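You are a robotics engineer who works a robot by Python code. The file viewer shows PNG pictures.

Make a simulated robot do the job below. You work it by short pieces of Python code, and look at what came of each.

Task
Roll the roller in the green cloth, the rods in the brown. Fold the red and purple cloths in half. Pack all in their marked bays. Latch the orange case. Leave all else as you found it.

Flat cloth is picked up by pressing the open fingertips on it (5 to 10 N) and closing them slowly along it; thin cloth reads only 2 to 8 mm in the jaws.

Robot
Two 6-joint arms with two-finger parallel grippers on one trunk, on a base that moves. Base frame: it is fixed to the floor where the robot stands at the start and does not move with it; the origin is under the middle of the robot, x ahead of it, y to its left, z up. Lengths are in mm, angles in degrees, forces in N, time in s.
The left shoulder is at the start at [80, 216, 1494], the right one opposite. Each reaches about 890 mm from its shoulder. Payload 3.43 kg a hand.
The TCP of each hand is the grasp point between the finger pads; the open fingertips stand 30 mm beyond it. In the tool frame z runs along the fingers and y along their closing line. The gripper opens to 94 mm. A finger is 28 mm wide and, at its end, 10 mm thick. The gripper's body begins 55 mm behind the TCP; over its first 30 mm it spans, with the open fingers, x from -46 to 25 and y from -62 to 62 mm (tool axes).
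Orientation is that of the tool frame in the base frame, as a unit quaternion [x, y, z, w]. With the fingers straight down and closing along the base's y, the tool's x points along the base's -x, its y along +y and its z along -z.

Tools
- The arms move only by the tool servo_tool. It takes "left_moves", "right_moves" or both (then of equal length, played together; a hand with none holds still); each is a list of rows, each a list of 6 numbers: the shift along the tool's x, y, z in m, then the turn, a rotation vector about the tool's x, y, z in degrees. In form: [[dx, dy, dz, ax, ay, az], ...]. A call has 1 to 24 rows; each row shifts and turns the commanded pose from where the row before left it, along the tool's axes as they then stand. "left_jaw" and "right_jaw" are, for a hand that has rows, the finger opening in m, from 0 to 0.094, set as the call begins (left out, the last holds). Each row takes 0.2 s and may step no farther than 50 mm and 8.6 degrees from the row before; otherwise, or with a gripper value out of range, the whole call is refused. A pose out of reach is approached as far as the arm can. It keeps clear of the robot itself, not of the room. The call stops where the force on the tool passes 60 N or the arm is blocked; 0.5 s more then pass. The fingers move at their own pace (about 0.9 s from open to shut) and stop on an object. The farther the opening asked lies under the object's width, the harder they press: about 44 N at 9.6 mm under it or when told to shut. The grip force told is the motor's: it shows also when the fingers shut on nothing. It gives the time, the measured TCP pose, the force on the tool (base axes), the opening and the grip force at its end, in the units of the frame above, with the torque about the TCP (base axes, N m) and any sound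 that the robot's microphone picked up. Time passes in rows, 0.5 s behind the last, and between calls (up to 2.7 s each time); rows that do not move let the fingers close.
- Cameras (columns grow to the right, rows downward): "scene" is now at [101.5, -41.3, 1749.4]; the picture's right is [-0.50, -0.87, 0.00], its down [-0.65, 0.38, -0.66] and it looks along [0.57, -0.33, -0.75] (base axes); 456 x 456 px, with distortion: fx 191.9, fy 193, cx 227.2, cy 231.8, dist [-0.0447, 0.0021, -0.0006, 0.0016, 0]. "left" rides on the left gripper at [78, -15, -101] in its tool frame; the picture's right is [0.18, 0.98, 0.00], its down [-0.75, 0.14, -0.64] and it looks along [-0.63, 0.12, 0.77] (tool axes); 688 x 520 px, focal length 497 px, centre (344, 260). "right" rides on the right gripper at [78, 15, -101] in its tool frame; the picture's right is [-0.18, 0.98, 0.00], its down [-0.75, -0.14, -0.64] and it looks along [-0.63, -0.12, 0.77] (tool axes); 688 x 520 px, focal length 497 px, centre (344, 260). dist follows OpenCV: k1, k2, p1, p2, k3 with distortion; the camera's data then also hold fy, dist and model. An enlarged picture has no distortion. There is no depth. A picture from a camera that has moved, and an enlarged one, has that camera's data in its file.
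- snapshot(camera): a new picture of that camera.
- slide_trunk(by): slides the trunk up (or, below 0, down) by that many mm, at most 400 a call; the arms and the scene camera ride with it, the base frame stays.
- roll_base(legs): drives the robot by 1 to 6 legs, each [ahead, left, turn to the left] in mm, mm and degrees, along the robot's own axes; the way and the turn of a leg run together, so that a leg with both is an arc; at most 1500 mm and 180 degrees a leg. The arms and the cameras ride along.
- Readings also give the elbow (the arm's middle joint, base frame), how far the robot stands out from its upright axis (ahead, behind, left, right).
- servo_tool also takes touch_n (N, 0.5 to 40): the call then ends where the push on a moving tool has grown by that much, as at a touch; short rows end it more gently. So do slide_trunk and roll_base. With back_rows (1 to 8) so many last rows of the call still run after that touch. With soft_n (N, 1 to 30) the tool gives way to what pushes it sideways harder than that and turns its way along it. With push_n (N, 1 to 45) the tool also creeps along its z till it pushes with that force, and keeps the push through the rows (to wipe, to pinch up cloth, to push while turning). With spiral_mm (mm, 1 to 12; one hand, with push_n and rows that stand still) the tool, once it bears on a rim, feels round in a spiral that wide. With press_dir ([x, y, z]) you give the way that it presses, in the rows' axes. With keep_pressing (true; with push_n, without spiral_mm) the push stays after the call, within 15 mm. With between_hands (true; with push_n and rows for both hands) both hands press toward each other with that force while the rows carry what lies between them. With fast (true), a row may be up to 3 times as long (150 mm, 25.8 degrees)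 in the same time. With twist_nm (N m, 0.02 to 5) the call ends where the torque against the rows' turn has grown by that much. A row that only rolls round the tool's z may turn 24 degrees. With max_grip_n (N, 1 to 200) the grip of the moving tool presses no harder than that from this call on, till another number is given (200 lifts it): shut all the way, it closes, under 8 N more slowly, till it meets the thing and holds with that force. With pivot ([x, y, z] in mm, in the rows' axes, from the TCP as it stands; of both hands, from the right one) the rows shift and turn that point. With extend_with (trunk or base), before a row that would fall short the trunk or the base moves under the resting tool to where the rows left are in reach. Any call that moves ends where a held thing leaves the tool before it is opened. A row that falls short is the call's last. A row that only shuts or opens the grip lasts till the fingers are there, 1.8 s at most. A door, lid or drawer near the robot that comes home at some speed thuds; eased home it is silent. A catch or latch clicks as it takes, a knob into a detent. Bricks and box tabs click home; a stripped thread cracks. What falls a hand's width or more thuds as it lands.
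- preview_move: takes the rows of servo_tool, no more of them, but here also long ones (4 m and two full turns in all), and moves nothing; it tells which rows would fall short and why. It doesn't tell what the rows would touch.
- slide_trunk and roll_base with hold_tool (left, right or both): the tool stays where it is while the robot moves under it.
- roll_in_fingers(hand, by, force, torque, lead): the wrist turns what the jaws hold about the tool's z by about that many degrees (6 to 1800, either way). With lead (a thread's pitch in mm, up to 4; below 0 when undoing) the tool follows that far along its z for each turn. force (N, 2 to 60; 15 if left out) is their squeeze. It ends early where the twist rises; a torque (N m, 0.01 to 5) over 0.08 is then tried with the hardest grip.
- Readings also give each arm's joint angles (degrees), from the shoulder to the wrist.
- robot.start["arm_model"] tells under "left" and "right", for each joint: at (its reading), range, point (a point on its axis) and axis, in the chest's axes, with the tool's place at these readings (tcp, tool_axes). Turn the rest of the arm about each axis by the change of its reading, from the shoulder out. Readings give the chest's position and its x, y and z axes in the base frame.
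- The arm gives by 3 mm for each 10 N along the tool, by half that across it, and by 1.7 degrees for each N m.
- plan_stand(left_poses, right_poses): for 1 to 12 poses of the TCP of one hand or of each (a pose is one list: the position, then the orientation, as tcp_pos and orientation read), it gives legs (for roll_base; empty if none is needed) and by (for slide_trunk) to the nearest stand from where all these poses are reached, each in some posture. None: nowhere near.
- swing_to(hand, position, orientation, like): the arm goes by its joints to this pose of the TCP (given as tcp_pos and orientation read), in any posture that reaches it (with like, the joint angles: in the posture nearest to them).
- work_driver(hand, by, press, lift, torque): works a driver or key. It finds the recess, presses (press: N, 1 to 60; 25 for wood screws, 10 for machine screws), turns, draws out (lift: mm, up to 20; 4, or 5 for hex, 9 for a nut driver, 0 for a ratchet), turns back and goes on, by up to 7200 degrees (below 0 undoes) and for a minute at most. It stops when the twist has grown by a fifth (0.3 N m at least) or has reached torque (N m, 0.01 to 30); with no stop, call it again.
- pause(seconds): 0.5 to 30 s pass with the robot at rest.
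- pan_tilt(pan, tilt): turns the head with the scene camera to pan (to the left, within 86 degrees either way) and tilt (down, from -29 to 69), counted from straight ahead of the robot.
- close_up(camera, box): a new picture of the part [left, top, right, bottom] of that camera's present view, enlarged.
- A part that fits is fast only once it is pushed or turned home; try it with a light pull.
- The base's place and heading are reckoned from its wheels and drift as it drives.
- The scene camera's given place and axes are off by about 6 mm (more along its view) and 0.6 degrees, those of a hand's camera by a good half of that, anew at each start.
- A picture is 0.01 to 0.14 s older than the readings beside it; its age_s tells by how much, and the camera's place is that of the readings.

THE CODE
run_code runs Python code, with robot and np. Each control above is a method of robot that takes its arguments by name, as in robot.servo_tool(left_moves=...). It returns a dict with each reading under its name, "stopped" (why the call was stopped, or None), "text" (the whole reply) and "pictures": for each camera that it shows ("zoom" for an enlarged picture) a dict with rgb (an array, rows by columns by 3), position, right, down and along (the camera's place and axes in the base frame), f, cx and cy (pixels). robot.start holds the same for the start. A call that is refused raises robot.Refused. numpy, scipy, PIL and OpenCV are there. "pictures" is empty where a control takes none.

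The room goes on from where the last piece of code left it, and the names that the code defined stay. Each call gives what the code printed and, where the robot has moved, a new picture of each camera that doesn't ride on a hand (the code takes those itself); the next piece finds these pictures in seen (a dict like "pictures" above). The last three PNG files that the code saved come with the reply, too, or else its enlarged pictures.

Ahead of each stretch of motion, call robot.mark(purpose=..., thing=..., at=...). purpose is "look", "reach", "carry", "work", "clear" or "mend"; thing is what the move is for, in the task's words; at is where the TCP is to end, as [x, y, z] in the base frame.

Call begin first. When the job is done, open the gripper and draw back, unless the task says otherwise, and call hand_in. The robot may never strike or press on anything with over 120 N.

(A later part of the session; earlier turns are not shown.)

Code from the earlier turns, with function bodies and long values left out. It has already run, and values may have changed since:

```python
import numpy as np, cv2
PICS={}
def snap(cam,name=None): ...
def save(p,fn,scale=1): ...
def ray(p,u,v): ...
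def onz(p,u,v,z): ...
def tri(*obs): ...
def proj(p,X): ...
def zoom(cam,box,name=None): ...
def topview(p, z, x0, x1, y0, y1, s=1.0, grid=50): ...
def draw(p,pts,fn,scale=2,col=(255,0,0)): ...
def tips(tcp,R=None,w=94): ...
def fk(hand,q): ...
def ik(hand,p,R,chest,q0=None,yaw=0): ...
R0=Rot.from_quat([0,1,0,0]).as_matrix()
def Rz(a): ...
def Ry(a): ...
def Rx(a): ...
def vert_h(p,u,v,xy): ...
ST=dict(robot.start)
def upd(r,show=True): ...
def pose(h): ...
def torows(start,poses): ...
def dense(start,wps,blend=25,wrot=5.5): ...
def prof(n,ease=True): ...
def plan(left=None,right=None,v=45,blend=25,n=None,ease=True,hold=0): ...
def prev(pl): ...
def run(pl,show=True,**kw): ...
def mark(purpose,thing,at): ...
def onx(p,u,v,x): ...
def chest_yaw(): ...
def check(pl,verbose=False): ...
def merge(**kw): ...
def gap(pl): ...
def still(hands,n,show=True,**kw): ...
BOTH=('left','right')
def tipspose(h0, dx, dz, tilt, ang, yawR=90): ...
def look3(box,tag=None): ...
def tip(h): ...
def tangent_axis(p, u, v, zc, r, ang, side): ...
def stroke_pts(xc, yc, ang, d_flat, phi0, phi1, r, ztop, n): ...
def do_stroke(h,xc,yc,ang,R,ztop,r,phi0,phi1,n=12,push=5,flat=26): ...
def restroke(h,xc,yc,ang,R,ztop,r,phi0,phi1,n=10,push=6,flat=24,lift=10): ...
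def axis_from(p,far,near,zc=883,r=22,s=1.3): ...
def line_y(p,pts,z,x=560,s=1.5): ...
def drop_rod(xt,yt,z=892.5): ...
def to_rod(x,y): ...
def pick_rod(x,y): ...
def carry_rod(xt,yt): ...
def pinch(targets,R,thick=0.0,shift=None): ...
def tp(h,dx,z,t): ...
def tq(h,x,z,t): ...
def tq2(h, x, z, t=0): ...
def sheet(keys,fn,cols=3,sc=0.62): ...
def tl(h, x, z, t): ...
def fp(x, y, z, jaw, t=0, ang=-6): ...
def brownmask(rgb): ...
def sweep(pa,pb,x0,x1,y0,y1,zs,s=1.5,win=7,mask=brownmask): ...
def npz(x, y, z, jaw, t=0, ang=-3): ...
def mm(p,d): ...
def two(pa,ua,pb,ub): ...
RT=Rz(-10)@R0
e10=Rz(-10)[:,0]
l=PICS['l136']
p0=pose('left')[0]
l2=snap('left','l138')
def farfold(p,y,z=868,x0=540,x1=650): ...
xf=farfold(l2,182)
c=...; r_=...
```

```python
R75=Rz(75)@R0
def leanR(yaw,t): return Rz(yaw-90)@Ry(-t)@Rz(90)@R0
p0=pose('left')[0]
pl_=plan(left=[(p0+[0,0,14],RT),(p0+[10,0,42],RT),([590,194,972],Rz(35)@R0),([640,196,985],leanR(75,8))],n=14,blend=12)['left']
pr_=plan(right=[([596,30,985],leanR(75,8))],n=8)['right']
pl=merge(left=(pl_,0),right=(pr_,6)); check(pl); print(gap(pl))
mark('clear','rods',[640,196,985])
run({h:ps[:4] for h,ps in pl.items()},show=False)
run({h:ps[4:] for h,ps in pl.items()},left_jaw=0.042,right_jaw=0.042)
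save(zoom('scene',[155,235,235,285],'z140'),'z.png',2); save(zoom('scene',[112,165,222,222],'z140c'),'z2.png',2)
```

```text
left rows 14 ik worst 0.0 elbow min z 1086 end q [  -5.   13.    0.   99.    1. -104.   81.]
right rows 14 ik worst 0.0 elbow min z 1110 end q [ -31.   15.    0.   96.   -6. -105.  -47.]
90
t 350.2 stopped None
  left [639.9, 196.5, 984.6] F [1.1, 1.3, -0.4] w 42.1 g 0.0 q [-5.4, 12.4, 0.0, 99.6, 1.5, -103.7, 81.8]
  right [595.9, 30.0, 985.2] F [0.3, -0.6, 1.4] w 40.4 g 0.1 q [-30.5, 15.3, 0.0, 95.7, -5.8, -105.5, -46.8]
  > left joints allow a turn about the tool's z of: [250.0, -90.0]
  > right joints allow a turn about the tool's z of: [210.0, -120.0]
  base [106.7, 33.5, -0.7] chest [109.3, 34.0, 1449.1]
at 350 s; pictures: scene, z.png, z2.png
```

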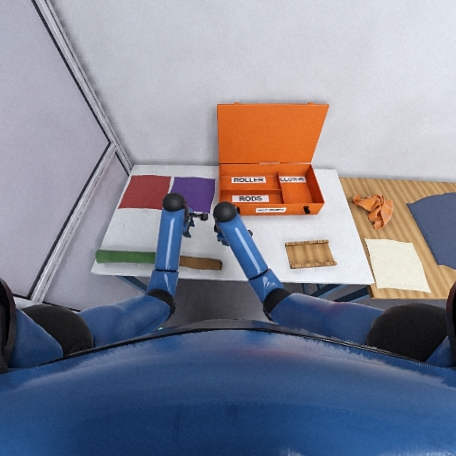

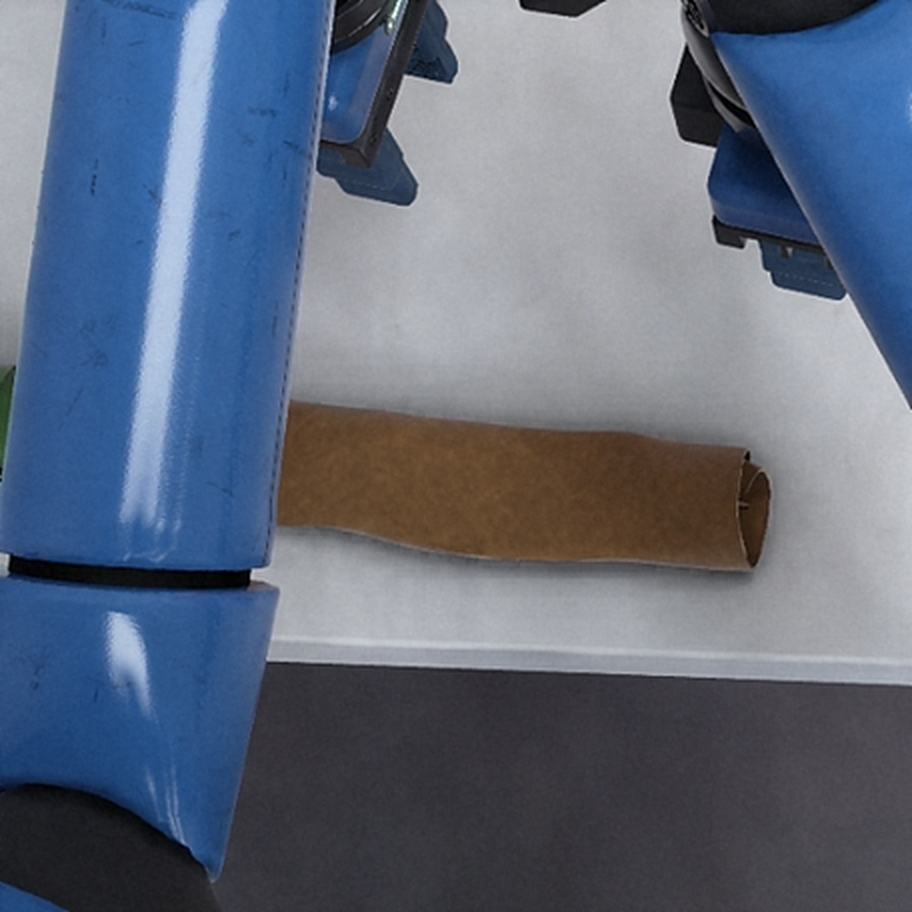

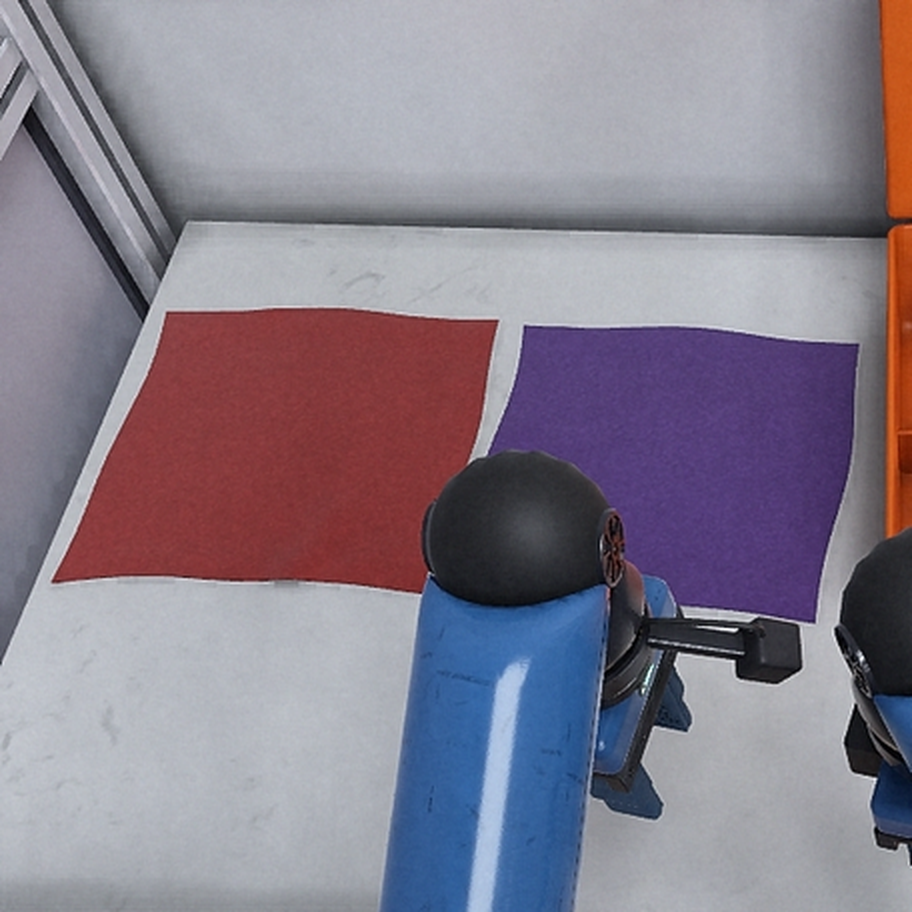

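```python
print({k:v for k,v in ST.items() if 'base' in k or 'stand' in k or 'out' in k})
def leg_to(x,y,hd,cur):
    th=np.radians(hd-cur[2]); d=Rz(-cur[2])[:2,:2]@(np.array([x,y])-cur[:2])
    M=np.eye(2) if abs(th)<1e-4 else np.array([[np.sin(th),-(1-np.cos(th))],[1-np.cos(th),np.sin(th)]])/th
    a=np.linalg.solve(M,d); return [float(a[0]),float(a[1]),float(hd-cur[2])]
z=PICS['z140c']
print([onz(z,u/2,v/2,861).round(0)[:2].tolist() for u,v in[(53,581),(165,313),(498,320),(420,591),(524,326),(858,344),(814,623)]])
RBc=Rz(86.5)@R0
for ch,hd in [((262,298,1410),11.6),((270,300,1400),11.6)]:
    for h,p in (('left',[880,586,892]),('right',[870,416,892]),('left',[850,590,1045]),('right',[840,420,1045])):
        q,e,pts=ik(h,np.array(p,float),RBc,np.array(ch,float),ST[h+'_joint angles'],hd); print(ch,h,p,q.round(),round(e,1),pts[3].round())
```

```text
{'stands out': [570.0, 380.0, 370.0, 360.0], "right joints allow a turn about the tool's z of": [210.0, -120.0], "left joints allow a turn about the tool's z of": [250.0, -90.0], 'right hand out of reach, approached as far as the arm can': 'row 4 (row 4: the arm is stretched; short by 5.0 mm and 0.0 degrees)'}
[[838.0, 624.0], [1085.0, 610.0], [1076.0, 361.0], [827.0, 379.0], [1069.0, 341.0], [1048.0, 94.0], [799.0, 118.0]]
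(262, 298, 1410) left [880, 586, 892] [ -6.  43.   0.  40.  -0. -83.  81.] 0.0 [ 571.  554. 1172.]
(262, 298, 1410) right [870, 416, 892] [-21.  41.   0.  44.   0. -85. -54.] 0.0 [ 606.  247. 1161.]
(262, 298, 1410) left [850, 590, 1045] [  -5.   38.    0.   77.   -0. -115.   80.] 0.3 [ 549.  555. 1149.]
(262, 298, 1410) right [840, 420, 1045] [ -23.   38.    0.   77.    0. -115.  -52.] 1.0 [ 591.  247. 1148.]
(270, 300, 1400) left [880, 586, 892] [ -6.  40.   0.  47.  -0. -88.  81.] 0.0 [ 566.  554. 1148.]
(270, 300, 1400) right [870, 416, 892] [-21.  38.   0.  51.   0. -89. -53.] 0.0 [ 604.  243. 1139.]
(270, 300, 1400) left [850, 590, 1045] [  -5.   37.    0.   80.   -0. -115.   80.] 10.6 [ 551.  556. 1133.]
(270, 300, 1400) right [840, 420, 1045] [ -23.   37.    0.   80.    0. -115.  -51.] 11.0 [ 594.  247. 1133.]
at 350 s; pictures: none, as the robot has not moved
```

```python
leg=leg_to(260,298,11.6,np.array([106.7,33.5,-0.7])); print(leg)
mark('reach','red cloth',[870,416,892])
upd(robot.roll_base(legs=[leg]))
upd(robot.slide_trunk(by=-39))
save(zoom('scene',[130,175,290,300],'z141'),'z.png',2)
```

```text
[178.07017520722178, 249.22262227916738, 12.299999999999999]
t 353.0 stopped None
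  left [744.5, 569.3, 984.5] F [0.3, 2.5, 0.2] w 42.1 g 0.1 q [-5.5, 12.5, 0.0, 99.5, 1.2, -103.9, 81.8]
  right [736.6, 397.4, 984.8] F [-0.4, 1.7, 1.7] w 40.4 g 0.0 q [-30.5, 15.3, 0.0, 95.6, -5.7, -105.4, -46.8]
  base [259.3, 301.0, 11.7] chest [260.1, 299.0, 1449.1]
t 354.1 stopped None
  left [744.6, 568.0, 946.0] F [1.0, -1.0, -0.3] w 42.1 g 0.0 q [-5.6, 12.5, 0.0, 99.5, 1.2, -103.9, 81.8]
  right [736.4, 396.7, 946.3] F [0.0, 0.4, 2.0] w 40.4 g 0.1 q [-30.5, 15.4, 0.0, 95.6, -5.7, -105.4, -46.9]
  base [259.2, 300.8, 11.6] chest [259.4, 298.0, 1410.1]
at 354 s; pictures: scene, z.png
```

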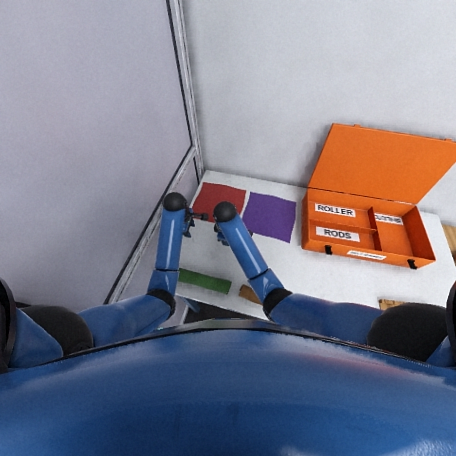

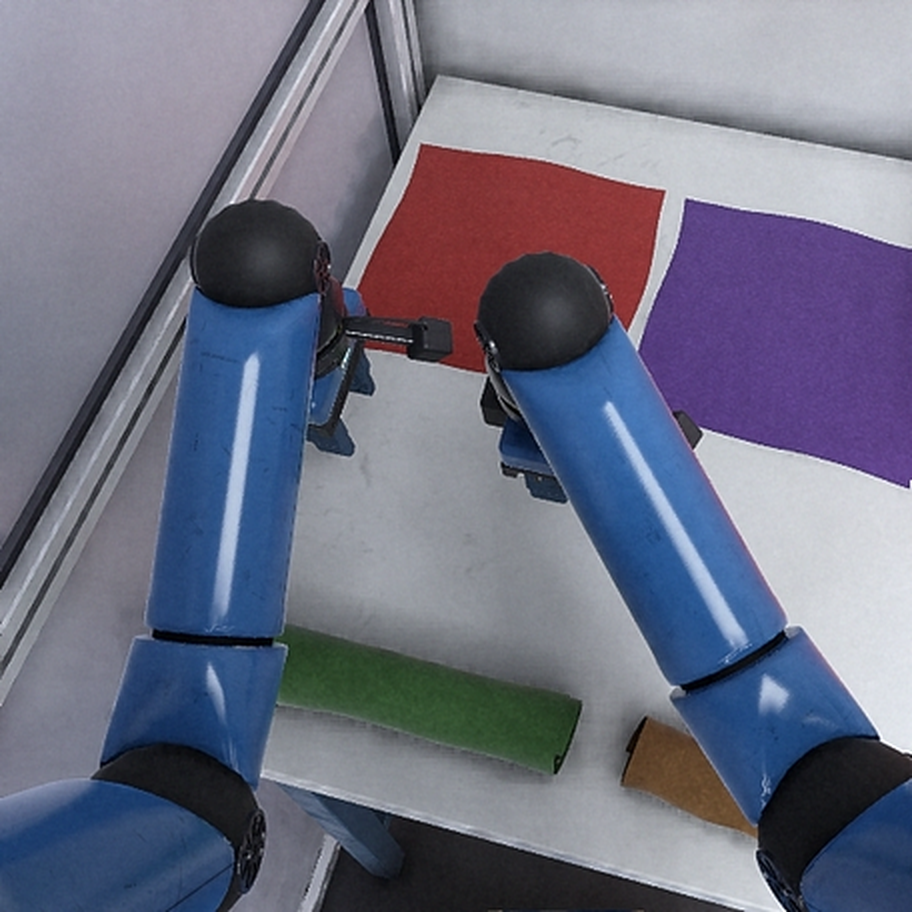

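```python
z=PICS['z141']
print([onz(z,u/2,v/2,861).round(0)[:2].tolist() for u,v in[(421,144),(665,191),(686,199),(400,357),(470,368)]])
RBc=Rz(87)@R0
W={'left':[([860,584,925],RBc),([878,585,906],RBc)],'right':[([851,415,925],RBc),([869,415,906],RBc)]}
pl=plan(left=W['left'],right=W['right'],n=7,blend=12); check(pl); print(gap(pl))
mark('reach','red cloth',[869,415,892])
run(pl)
save(snap('right','r142'),'r.png'); save(snap('left','l142'),'l.png')
r,l=PICS['r142'],PICS['l142']
save(np.hstack([topview(r,861,780,1000,330,660,1.6,50),topview(l,861,780,1000,330,660,1.6,50)]),'t.png')
```

```text
[[1091.0, 605.0], [1079.0, 358.0], [1073.0, 337.0], [842.0, 557.0], [843.0, 494.0]]
left rows 7 ik worst 0.0 elbow min z 1070 end q [ -6.  42.   0.  44.  -0. -86.  81.]
right rows 7 ik worst 0.0 elbow min z 1076 end q [-21.  40.   0.  48.   0. -88. -54.]
88
t 356.1 stopped None
  left [877.8, 585.3, 905.1] F [0.3, 1.5, -0.5] w 42.1 g 0.0 q [-5.6, 42.4, 0.0, 43.9, 0.2, -86.4, 81.0]
  right [868.9, 414.7, 905.9] F [0.2, 1.2, 2.2] w 40.4 g 0.0 q [-21.0, 40.4, 0.0, 47.7, 0.3, -88.3, -54.7]
  > left joints allow a turn about the tool's z of: [250.0, -90.0]
  > right joints allow a turn about the tool's z of: [220.0, -110.0]
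  base [259.2, 300.8, 11.6] chest [259.8, 297.8, 1410.1]
at 356 s; pictures: scene, r.png, l.png, t.png
```

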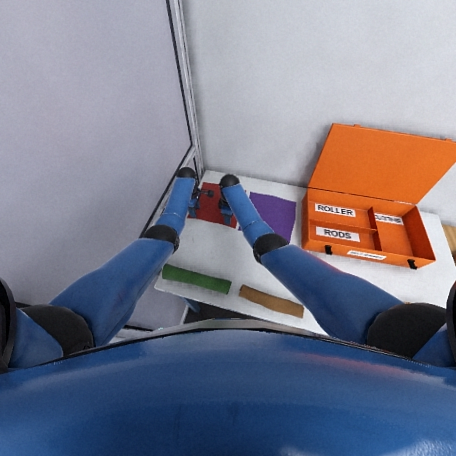

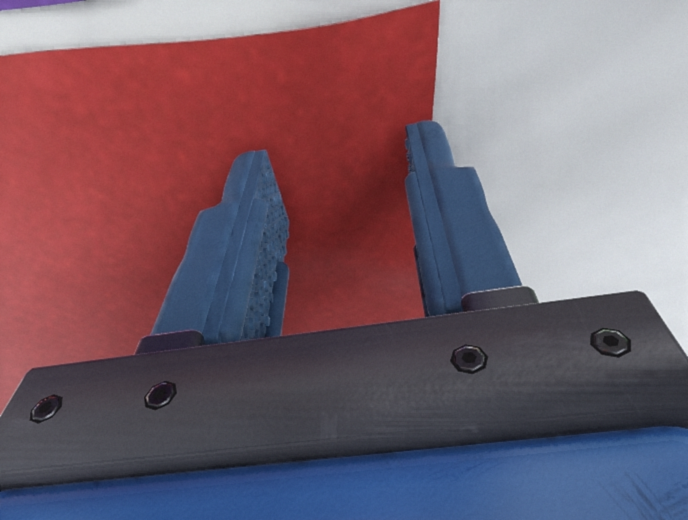

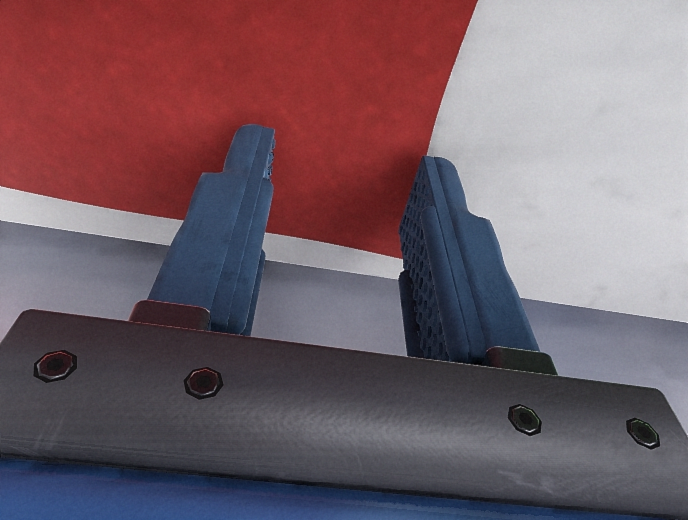

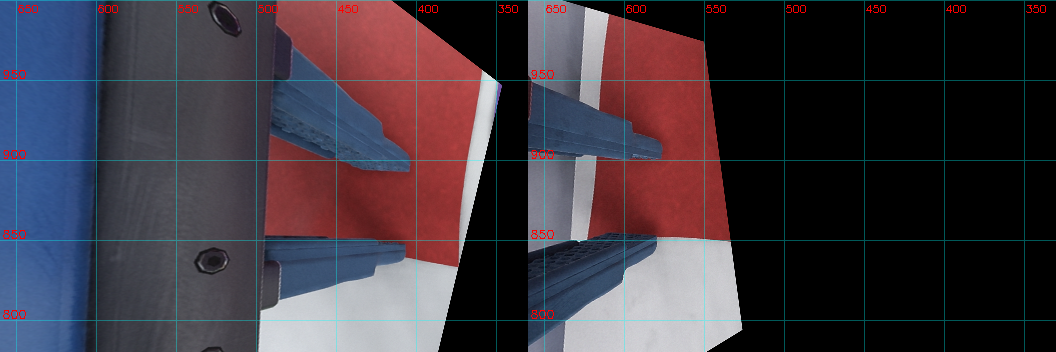

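```python
e3=Rz(-3)[:,0]
S={'right':np.array([875,414,890.3]),'left':np.array([886,584,890.3])}
mark('carry','red cloth',S['right']-e3*105)
run(plan(**{h:[(S[h]+[-1,0,7],RBc),(S[h],RBc)] for h in BOTH},n=3,blend=3),show=False)
still(BOTH,1,push_n=5,show=False)
run(plan(**{h:[(pose(h)[0]-e3*105,RBc)] for h in BOTH},n=9),push_n=5)
M={'right':np.array([858,405,908.]),'left':np.array([871,574,908.])}
mark('reach','red cloth',[858,405,892])
pl=plan(**{h:[(pose(h)[0]+[3,0,17],RBc),(M[h],RBc)] for h in BOTH},n=6,blend=8)
run(pl)
save(snap('right','r143'),'r.png'); save(snap('left','l143'),'l.png'); z=zoom('scene',[150,170,270,260],'z143')
r,l=PICS['r143'],PICS['l143']
save(np.hstack([topview(r,861,700,1020,330,660,1.2,50),topview(l,861,700,1020,330,660,1.2,50),topview(z,861,700,1020,330,660,1.2,50)]),'t.png')
```

```text
t 359.9 stopped None
  left [781.5, 589.1, 891.9] F [2.0, 0.2, 4.8] w 42.0 g 0.0 q [-4.1, 22.3, 0.0, 75.8, -0.2, -98.0, 79.5]
  right [770.9, 419.4, 891.8] F [2.1, 1.5, 5.4] w 40.3 g 0.0 q [-27.6, 24.4, 0.0, 72.5, -0.1, -96.9, -47.9]
  > left joints allow a turn about the tool's z of: [250.0, -90.0]
  > right joints allow a turn about the tool's z of: [220.0, -120.0]
  base [259.2, 300.8, 11.6] chest [258.8, 297.4, 1410.1]
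t 361.6 stopped None
  left [870.8, 574.4, 905.7] F [-1.1, -0.1, -3.1] w 42.1 g 0.0 q [-6.5, 40.1, 0.0, 48.2, 0.3, -88.5, 82.0]
  right [857.8, 405.1, 906.1] F [-0.1, 1.8, 0.1] w 40.4 g 0.0 q [-20.9, 36.8, 0.0, 54.3, -0.2, -91.3, -54.7]
  > left joints allow a turn about the tool's z of: [250.0, -90.0]
  > right joints allow a turn about the tool's z of: [220.0, -110.0]
  base [259.2, 300.8, 11.6] chest [259.9, 297.8, 1410.1]
at 362 s; pictures: scene, r.png, l.png, t.png
```

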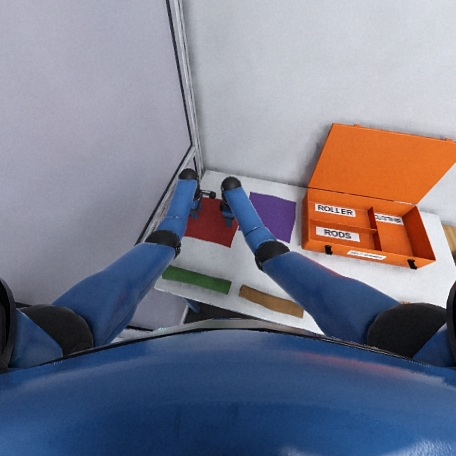

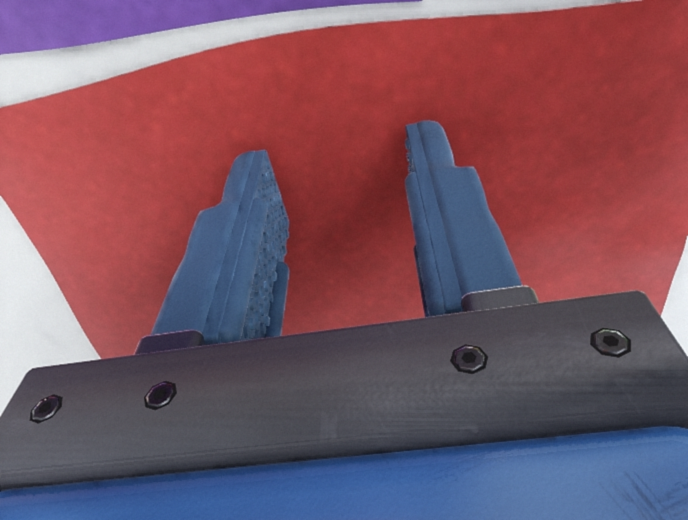

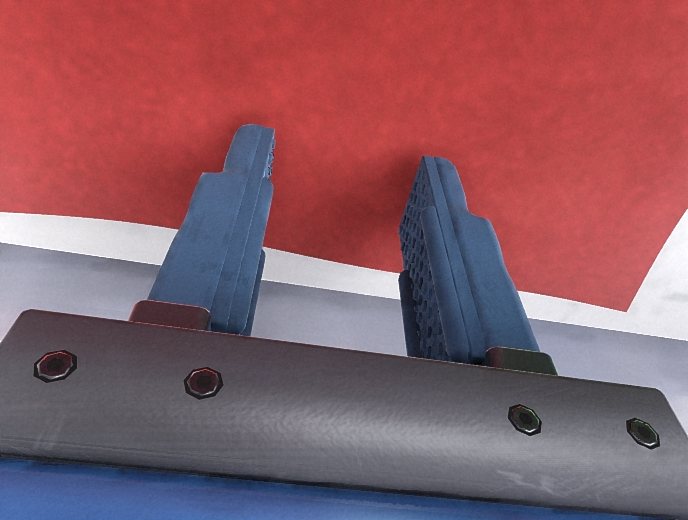

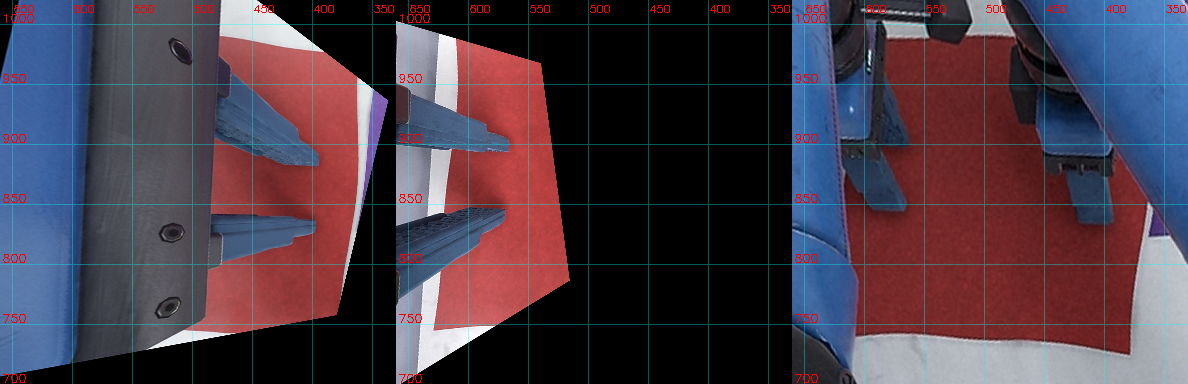

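```python
RBc=Rz(86)@R0
T={'right':(856,406),'left':(870,576)}
mark('work','red cloth',[856,406,892])
run(plan(**{h:[([T[h][0],T[h][1],899],RBc)] for h in BOTH},n=2),show=False)
pinch(T,RBc)
if min(ST['left_grip_width'],ST['right_grip_width'])>1.2:
    T0={h:tip(h) for h in BOTH}
    W={h:[tipspose(T0[h],0,40,2,-4),tipspose(T0[h],4,140,12,-4)] for h in BOTH}
    pl=plan(left=W['left'],right=W['right'],n=10,blend=10); check(pl); print(gap(pl))
    mark('work','red cloth',pl['right'][-1][0])
    run(pl)
look3([150,165,270,275],'144')
```

```text
pressed [('right', [855.7, 406.1, 891.7], [0.6, 1.8, 6.3]), ('left', [869.7, 575.6, 891.6], [-1.5, -0.2, 6.6])]
pinched [('right', [855.3, 406.1, 891.6], [-0.6, 0.2, 6.9], 2.3, 27.2), ('left', [869.7, 575.5, 891.6], [-1.7, -0.1, 8.4], 2.3, 26.3)] None
left rows 10 ik worst 0.0 elbow min z 1130 end q [  -6.   34.    0.   81.    2. -103.   81.]
right rows 10 ik worst 0.0 elbow min z 1126 end q [ -24.   33.    0.   83.   -8. -106.  -53.]
88
t 370.2 stopped None
  left [868.4, 576.6, 1025.8] F [-0.2, 0.2, -1.4] w 2.3 g 26.7 q [-5.7, 33.4, 0.0, 81.3, 2.1, -103.0, 80.3]
  right [853.7, 406.5, 1027.4] F [-0.6, 4.0, 0.4] w 2.3 g 27.3 q [-24.0, 32.5, 0.0, 83.1, -8.0, -106.3, -53.2]
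  > left joints allow a turn about the tool's z of: [250.0, -90.0]
  > right joints allow a turn about the tool's z of: [220.0, -110.0]
  base [259.2, 300.8, 11.6] chest [260.0, 297.9, 1410.1]
at 372 s; pictures: scene, r.png, l.png, z.png
```

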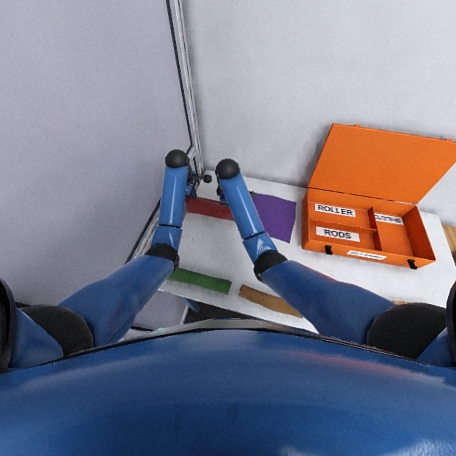

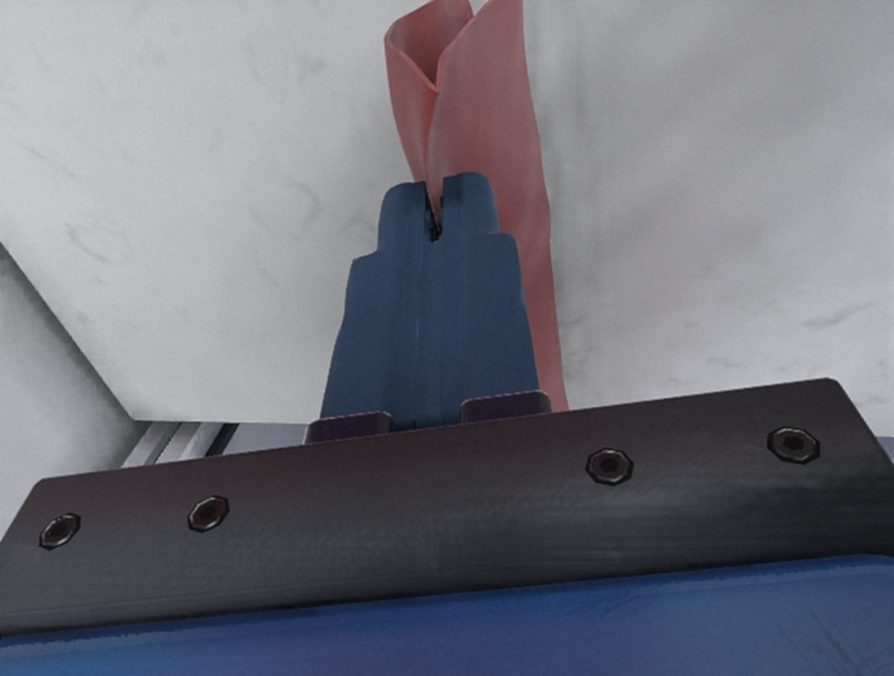

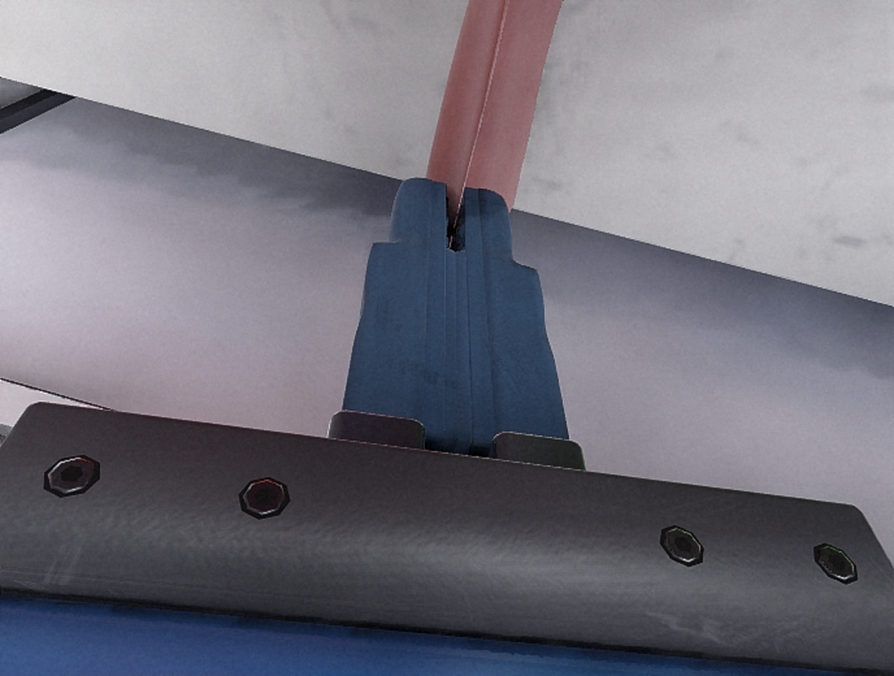

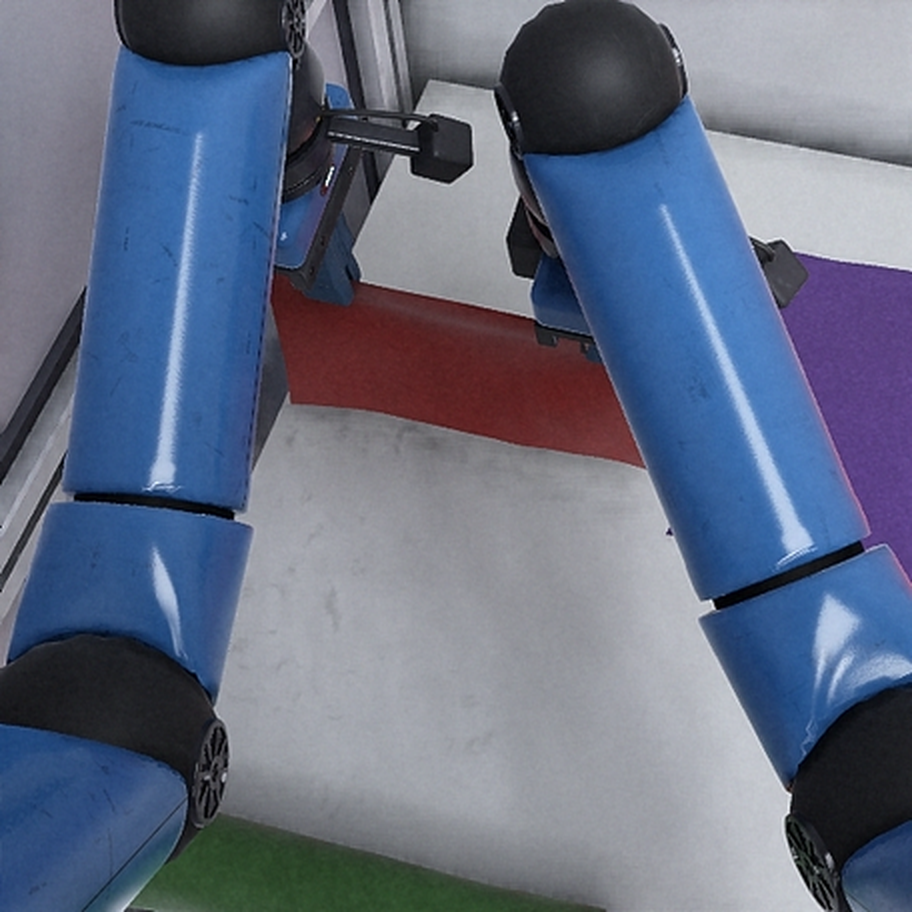

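```python
print(T0)
print({k:v for k,v in ST.items() if k not in('text','pictures')} if isinstance(ST,dict) else ST)
look3([100,100,356,356],'c0')
```

```text
{'left': array([869.9, 575.6, 861.6]), 'right': array([855.5, 406.3, 861.6])}
{'stopped': None, 'time_s': 370.2, 'left_tcp_pos': [868.4, 576.6, 1025.8], 'left_orientation': [-0.675, 0.73, -0.075, 0.07], 'left_force': [-0.2, 0.2, -1.4], 'left_torque': [-0.27, -0.1, -0.2], 'left_grip_width': 2.3, 'left_grip_force': 26.7, 'left_joint angles': [-5.7, 33.4, 0.0, 81.3, 2.1, -103.0, 80.3], 'left_elbow': [524.0, 549.0, 1128.0], 'right_tcp_pos': [853.7, 406.5, 1027.4], 'right_orientation': [-0.678, 0.728, -0.076, 0.07], 'right_force': [-0.6, 4.0, 0.4], 'right_torque': [-0.25, -0.03, -0.2], 'right_grip_width': 2.3, 'right_grip_force': 27.3, 'right_joint angles': [-24.0, 32.5, 0.0, 83.1, -8.0, -106.3, -53.2], 'right_elbow': [565.0, 234.0, 1125.0], 'trunk travel left (down, up)': [-742.0, 98.0], 'robot x, y, heading': [259.2, 300.8, 11.6], 'stands out': [690.0, 390.0, 320.0, 330.0], 'chest position': [260.0, 297.9, 1410.1], 'chest axes': [[0.9798, 0.2001, -0.0004], [-0.2001, 0.9798, 0.0], [0.0004, 0.0001, 1.0]], 'head pan, tilt': [0.0, 60.0], 'arm_model': {'left': {'at': [-31.3, 30.97, 0.0, 82.05, 0.0, -112.99, 31.32], 'range': [[-107.0, 107.0], [-66.0, 124.0], [0.0, 0.0], [2.0, 147.0], [-164.0, 164.0], [-115.0, 115.0], [-172.0, 172.0]], 'point': [[79.6, 215.8, 102.1], [79.7, 215.8, 0.2], [127.5, 186.7, -93.0], [266.2, 102.4, -291.5], [358.5, 46.3, -285.7], [528.3, -57.0, -201.2], [528.4, -57.0, -271.2]], 'axis': [[-0.0002, 0.0001, 1.0], [-0.5195, -0.8544, 0.0], [0.0, 0.0, 0.0], [-0.5195, -0.8544, 0.0], [-0.7863, 0.4781, -0.3914], [-0.5195, -0.8545, 0.0], [-0.0007, 0.0004, 1.0]], 'slides': [False, False, False, False, False,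 False, False], 'tcp': [528.5, -57.0, -406.2], 'tool_axes': [[-1.0, -0.0004, -0.0007], [-0.0004, 1.0, -0.0004], [0.0007, -0.0004, -1.0]]}, 'right': {'at': [44.78, 15.35, 0.0, 98.39, 0.0, -113.72, -44.75], 'range': [[-107.0, 107.0], [-66.0, 124.0], [0.0, 0.0], [2.0, 147.0], [-164.0, 164.0], [-115.0, 115.0], [-172.0, 172.0]], 'point': [[79.6, -215.4, 102.1], [79.7, -215.4, 0.3], [100.1, -235.7, -104.6], [173.2, -308.2, -339.4], [249.8, -384.2, -332.4], [390.1, -523.4, -245.4], [390.1, -523.5, -315.4]], 'axis': [[0.0002, -0.0001, -1.0], [-0.7044, -0.7098, -0.0001], [0.0, 0.0, 0.0], [-0.7044, -0.7098, -0.0001], [0.6497, -0.6447, 0.4028], [-0.7044, -0.7098, 0.0], [0.0004, -0.0004, -1.0]], 'slides': [False, False, False, False, False, False, False], 'tcp': [390.2, -523.5, -450.4], 'tool_axes': [[-1.0, 0.0006, -0.0004], [0.0006, 1.0, -0.0004], [0.0004, -0.0004, -1.0]]}}, "right joints allow a turn about the tool's z of": [220.0, -110.0], 'left_mean force': [-1.29, -0.69, 6.88], 'right_mean force': [-0.85, 0.37, 7.11], "left joints allow a turn about the tool's z of": [250.0, -90.0], 'stopped in row 7 (right hand)': 'the held thing left the tool; the commanded pose is now the measured one', 'stopped in row 5 (right hand)': 'the held thing left the tool; the commanded pose is now the measured one', 'right hand out of reach, approached as far as the arm can': 'row 4 (row 4: the arm is stretched; short by 5.0 mm and 0.0 degrees)'}
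at 372 s; pictures: r.png, l.png, z.png
```

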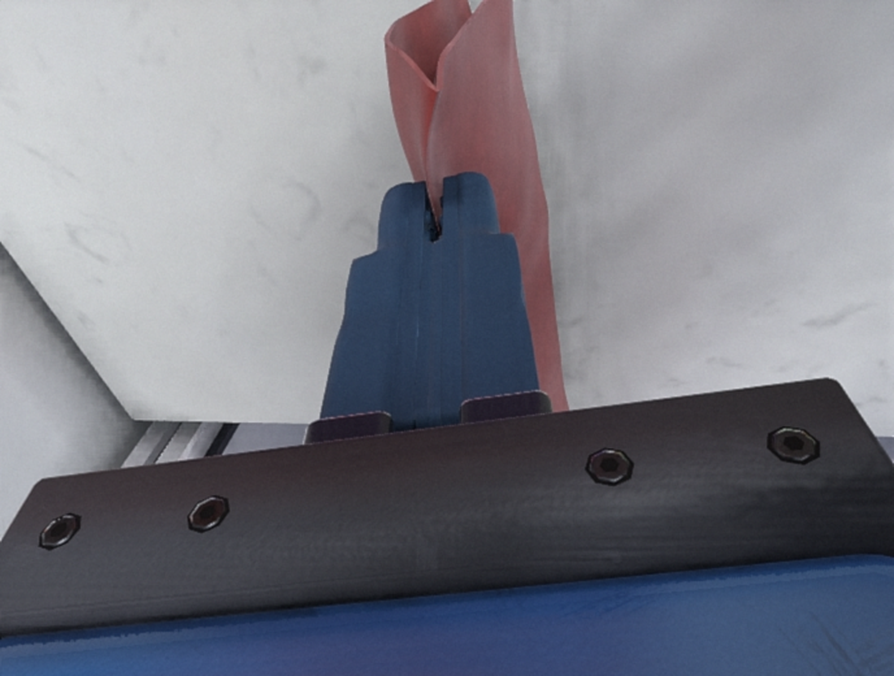

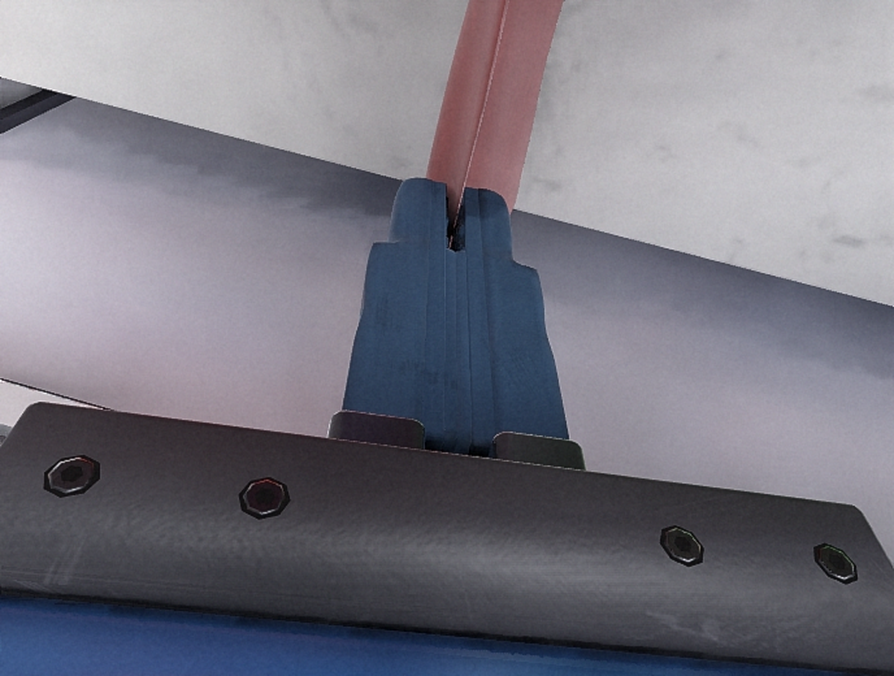

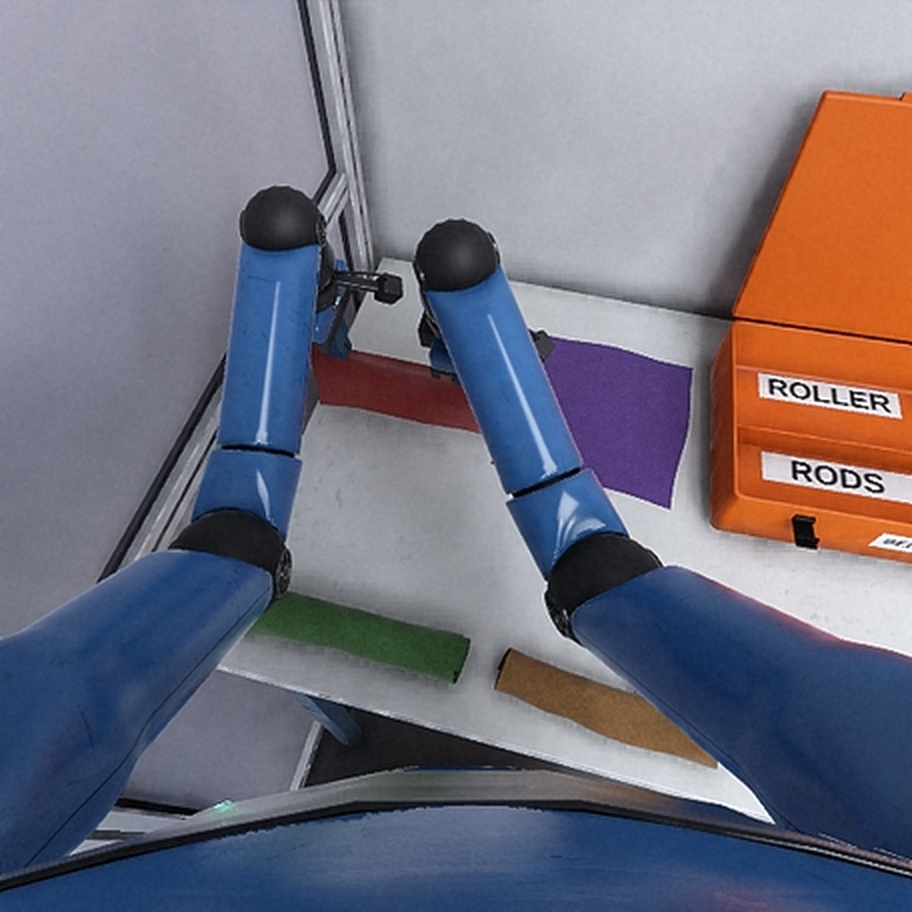

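```python
for h in BOTH: print(h,tipspose(T0[h],4,140,12,-4), tip(h))
```

```text
left (array([ 867.7,  575.8, 1030.9]), array([[-0.1, -1. ,  0.2],
       [-1. ,  0.1, -0. ],
       [-0. , -0.2, -1. ]])) [874.5 576.1 996.4]
right (array([ 853.2,  406.4, 1030.9]), array([[-0.1, -1. ,  0.2],
       [-1. ,  0.1, -0. ],
       [-0. , -0.2, -1. ]])) [859.8 406.  998. ]
at 372 s; pictures: none, as the robot has not moved
```

```python
path=[(-12,122,12),(-30,108,13),(-62,84,16),(-102,46,21),(-138,14,26),(-156,5,28)]
pl=plan(**{h:[tipspose(T0[h],dx,dz,t,-4) for dx,dz,t in path] for h in BOTH},v=22,blend=15)
print(len(pl['left']),gap(pl)); print(check(pl)); 
prev(pl)
```

```text
12 88
left rows 12 ik worst 0.0 elbow min z 1046 end q [  1.  -6.   0. 108.   8. -75.  73.]
right rows 12 ik worst 0.0 elbow min z 1052 end q [-46.   4.   0.  96. -24. -87. -31.]
None
every row is in reach
at 372 s; pictures: scene
```

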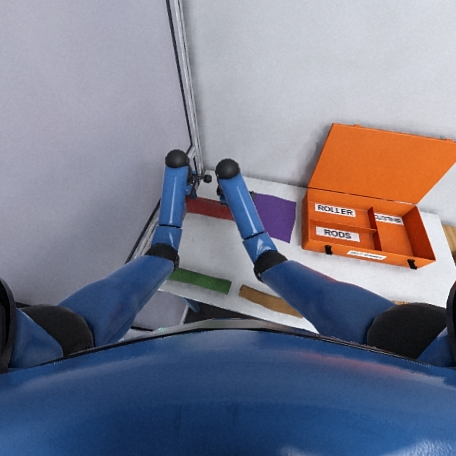

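```python
path=[(-12,122,12),(-30,108,13),(-62,84,16),(-102,46,20),(-138,16,24),(-156,8,25)]
pl=plan(**{h:[tipspose(T0[h],dx,dz,t,-4) for dx,dz,t in path] for h in BOTH},v=20,blend=15)
mark('work','red cloth',pl['right'][-1][0])
r=run(pl)
print([tip(h) for h in BOTH])
look3([130,150,330,330],'c1')
```

```text
t 374.5 stopped None
  left [701.3, 586.1, 897.1] F [1.4, -0.7, 0.7] w 2.3 g 26.4 q [0.3, -4.3, 0.0, 107.6, 6.7, -79.4, 74.7]
  right [687.6, 417.0, 896.6] F [1.5, 0.7, 3.3] w 2.3 g 27.0 q [-44.0, 5.3, 0.0, 96.7, -21.4, -88.8, -32.6]
  > left joints allow a turn about the tool's z of: [240.0, -90.0]
  > right joints allow a turn about the tool's z of: [200.0, -140.0]
  base [259.2, 300.8, 11.6] chest [259.6, 297.9, 1410.1]
[array([713.9, 585.2, 869.9]), array([700.3, 416.2, 869.4])]
at 374 s; pictures: scene, r.png, l.png, z.png
```

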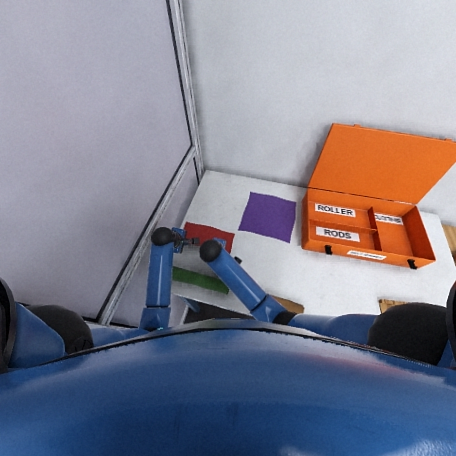

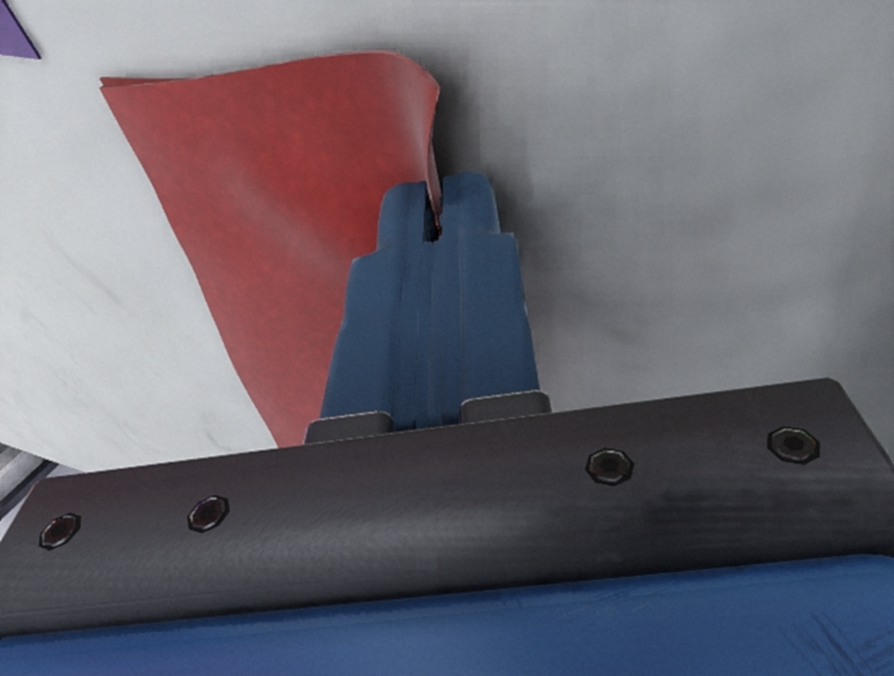

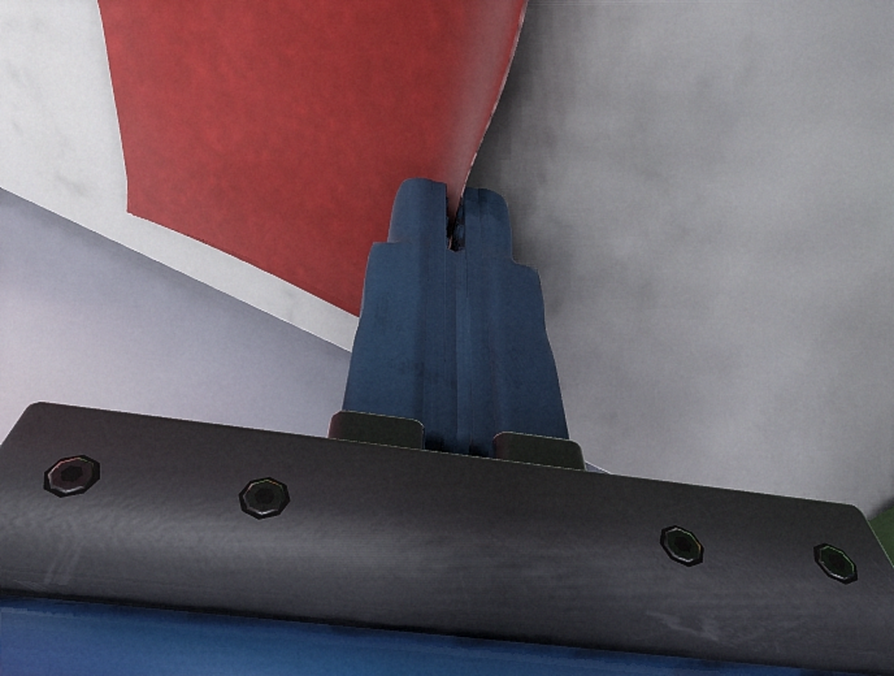

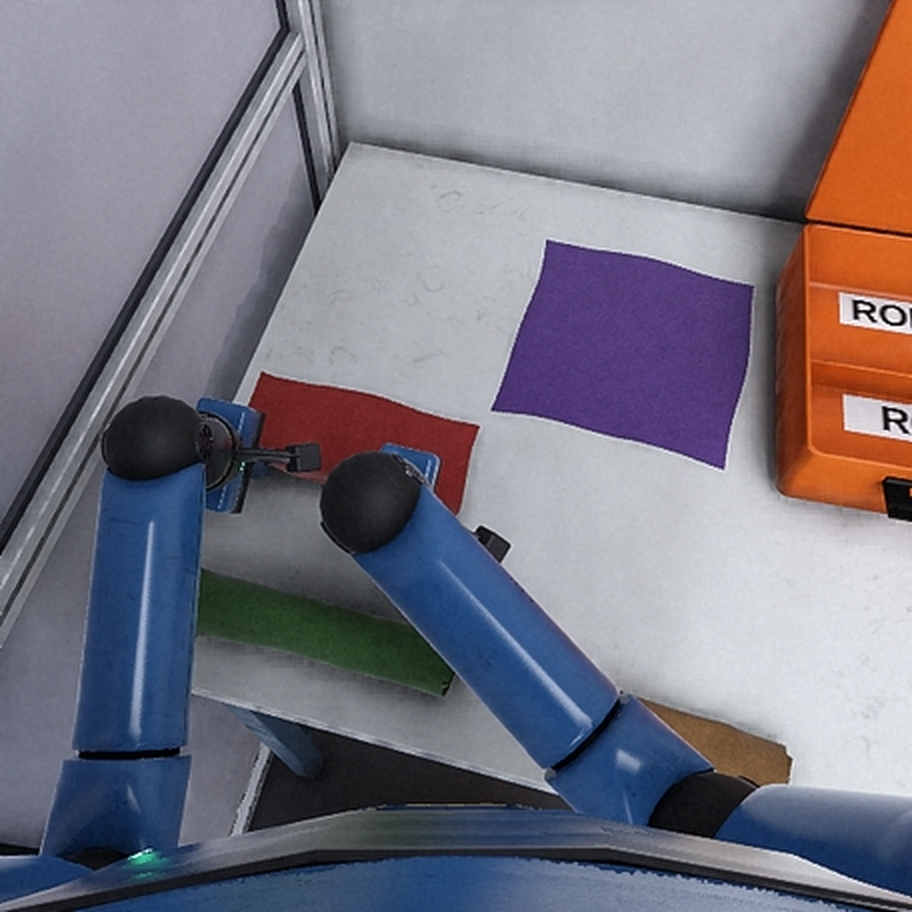

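```python
pl=plan(**{h:[tipspose(T0[h],dx,dz,t,-4) for dx,dz,t in [(-166,12,25),(-178,40,22),(-165,95,12)]] for h in BOTH},v=30,blend=12)
pl={h:[pose(h)]*2+pl[h] for h in BOTH}
print(gap(pl)); check(pl)
mark('clear','red cloth',pl['right'][-1][0])
r=run(pl,left_jaw=0.020,right_jaw=0.020)
look3([130,150,330,330],'c2')
```

```text
88
left rows 7 ik worst 0.0 elbow min z 1046 end q [  -1.    6.    0.  115.    3. -109.   77.]
right rows 7 ik worst 0.0 elbow min z 1052 end q [ -39.   13.    0.  106.  -10. -112.  -40.]
t 376.6 stopped None
  left [698.2, 587.2, 986.1] F [-0.1, 0.7, -3.0] w 20.3 g 0.2 q [-1.2, 6.2, 0.0, 115.0, 3.3, -109.4, 77.0]
  right [684.2, 418.3, 986.0] F [-1.1, 2.3, 0.6] w 20.3 g 0.0 q [-39.3, 12.9, 0.0, 106.1, -10.9, -111.8, -39.8]
  > left joints allow a turn about the tool's z of: [250.0, -90.0]
  > right joints allow a turn about the tool's z of: [210.0, -130.0]
  base [259.2, 300.8, 11.6] chest [259.2, 297.8, 1410.1]
at 377 s; pictures: scene, r.png, l.png, z.png
```

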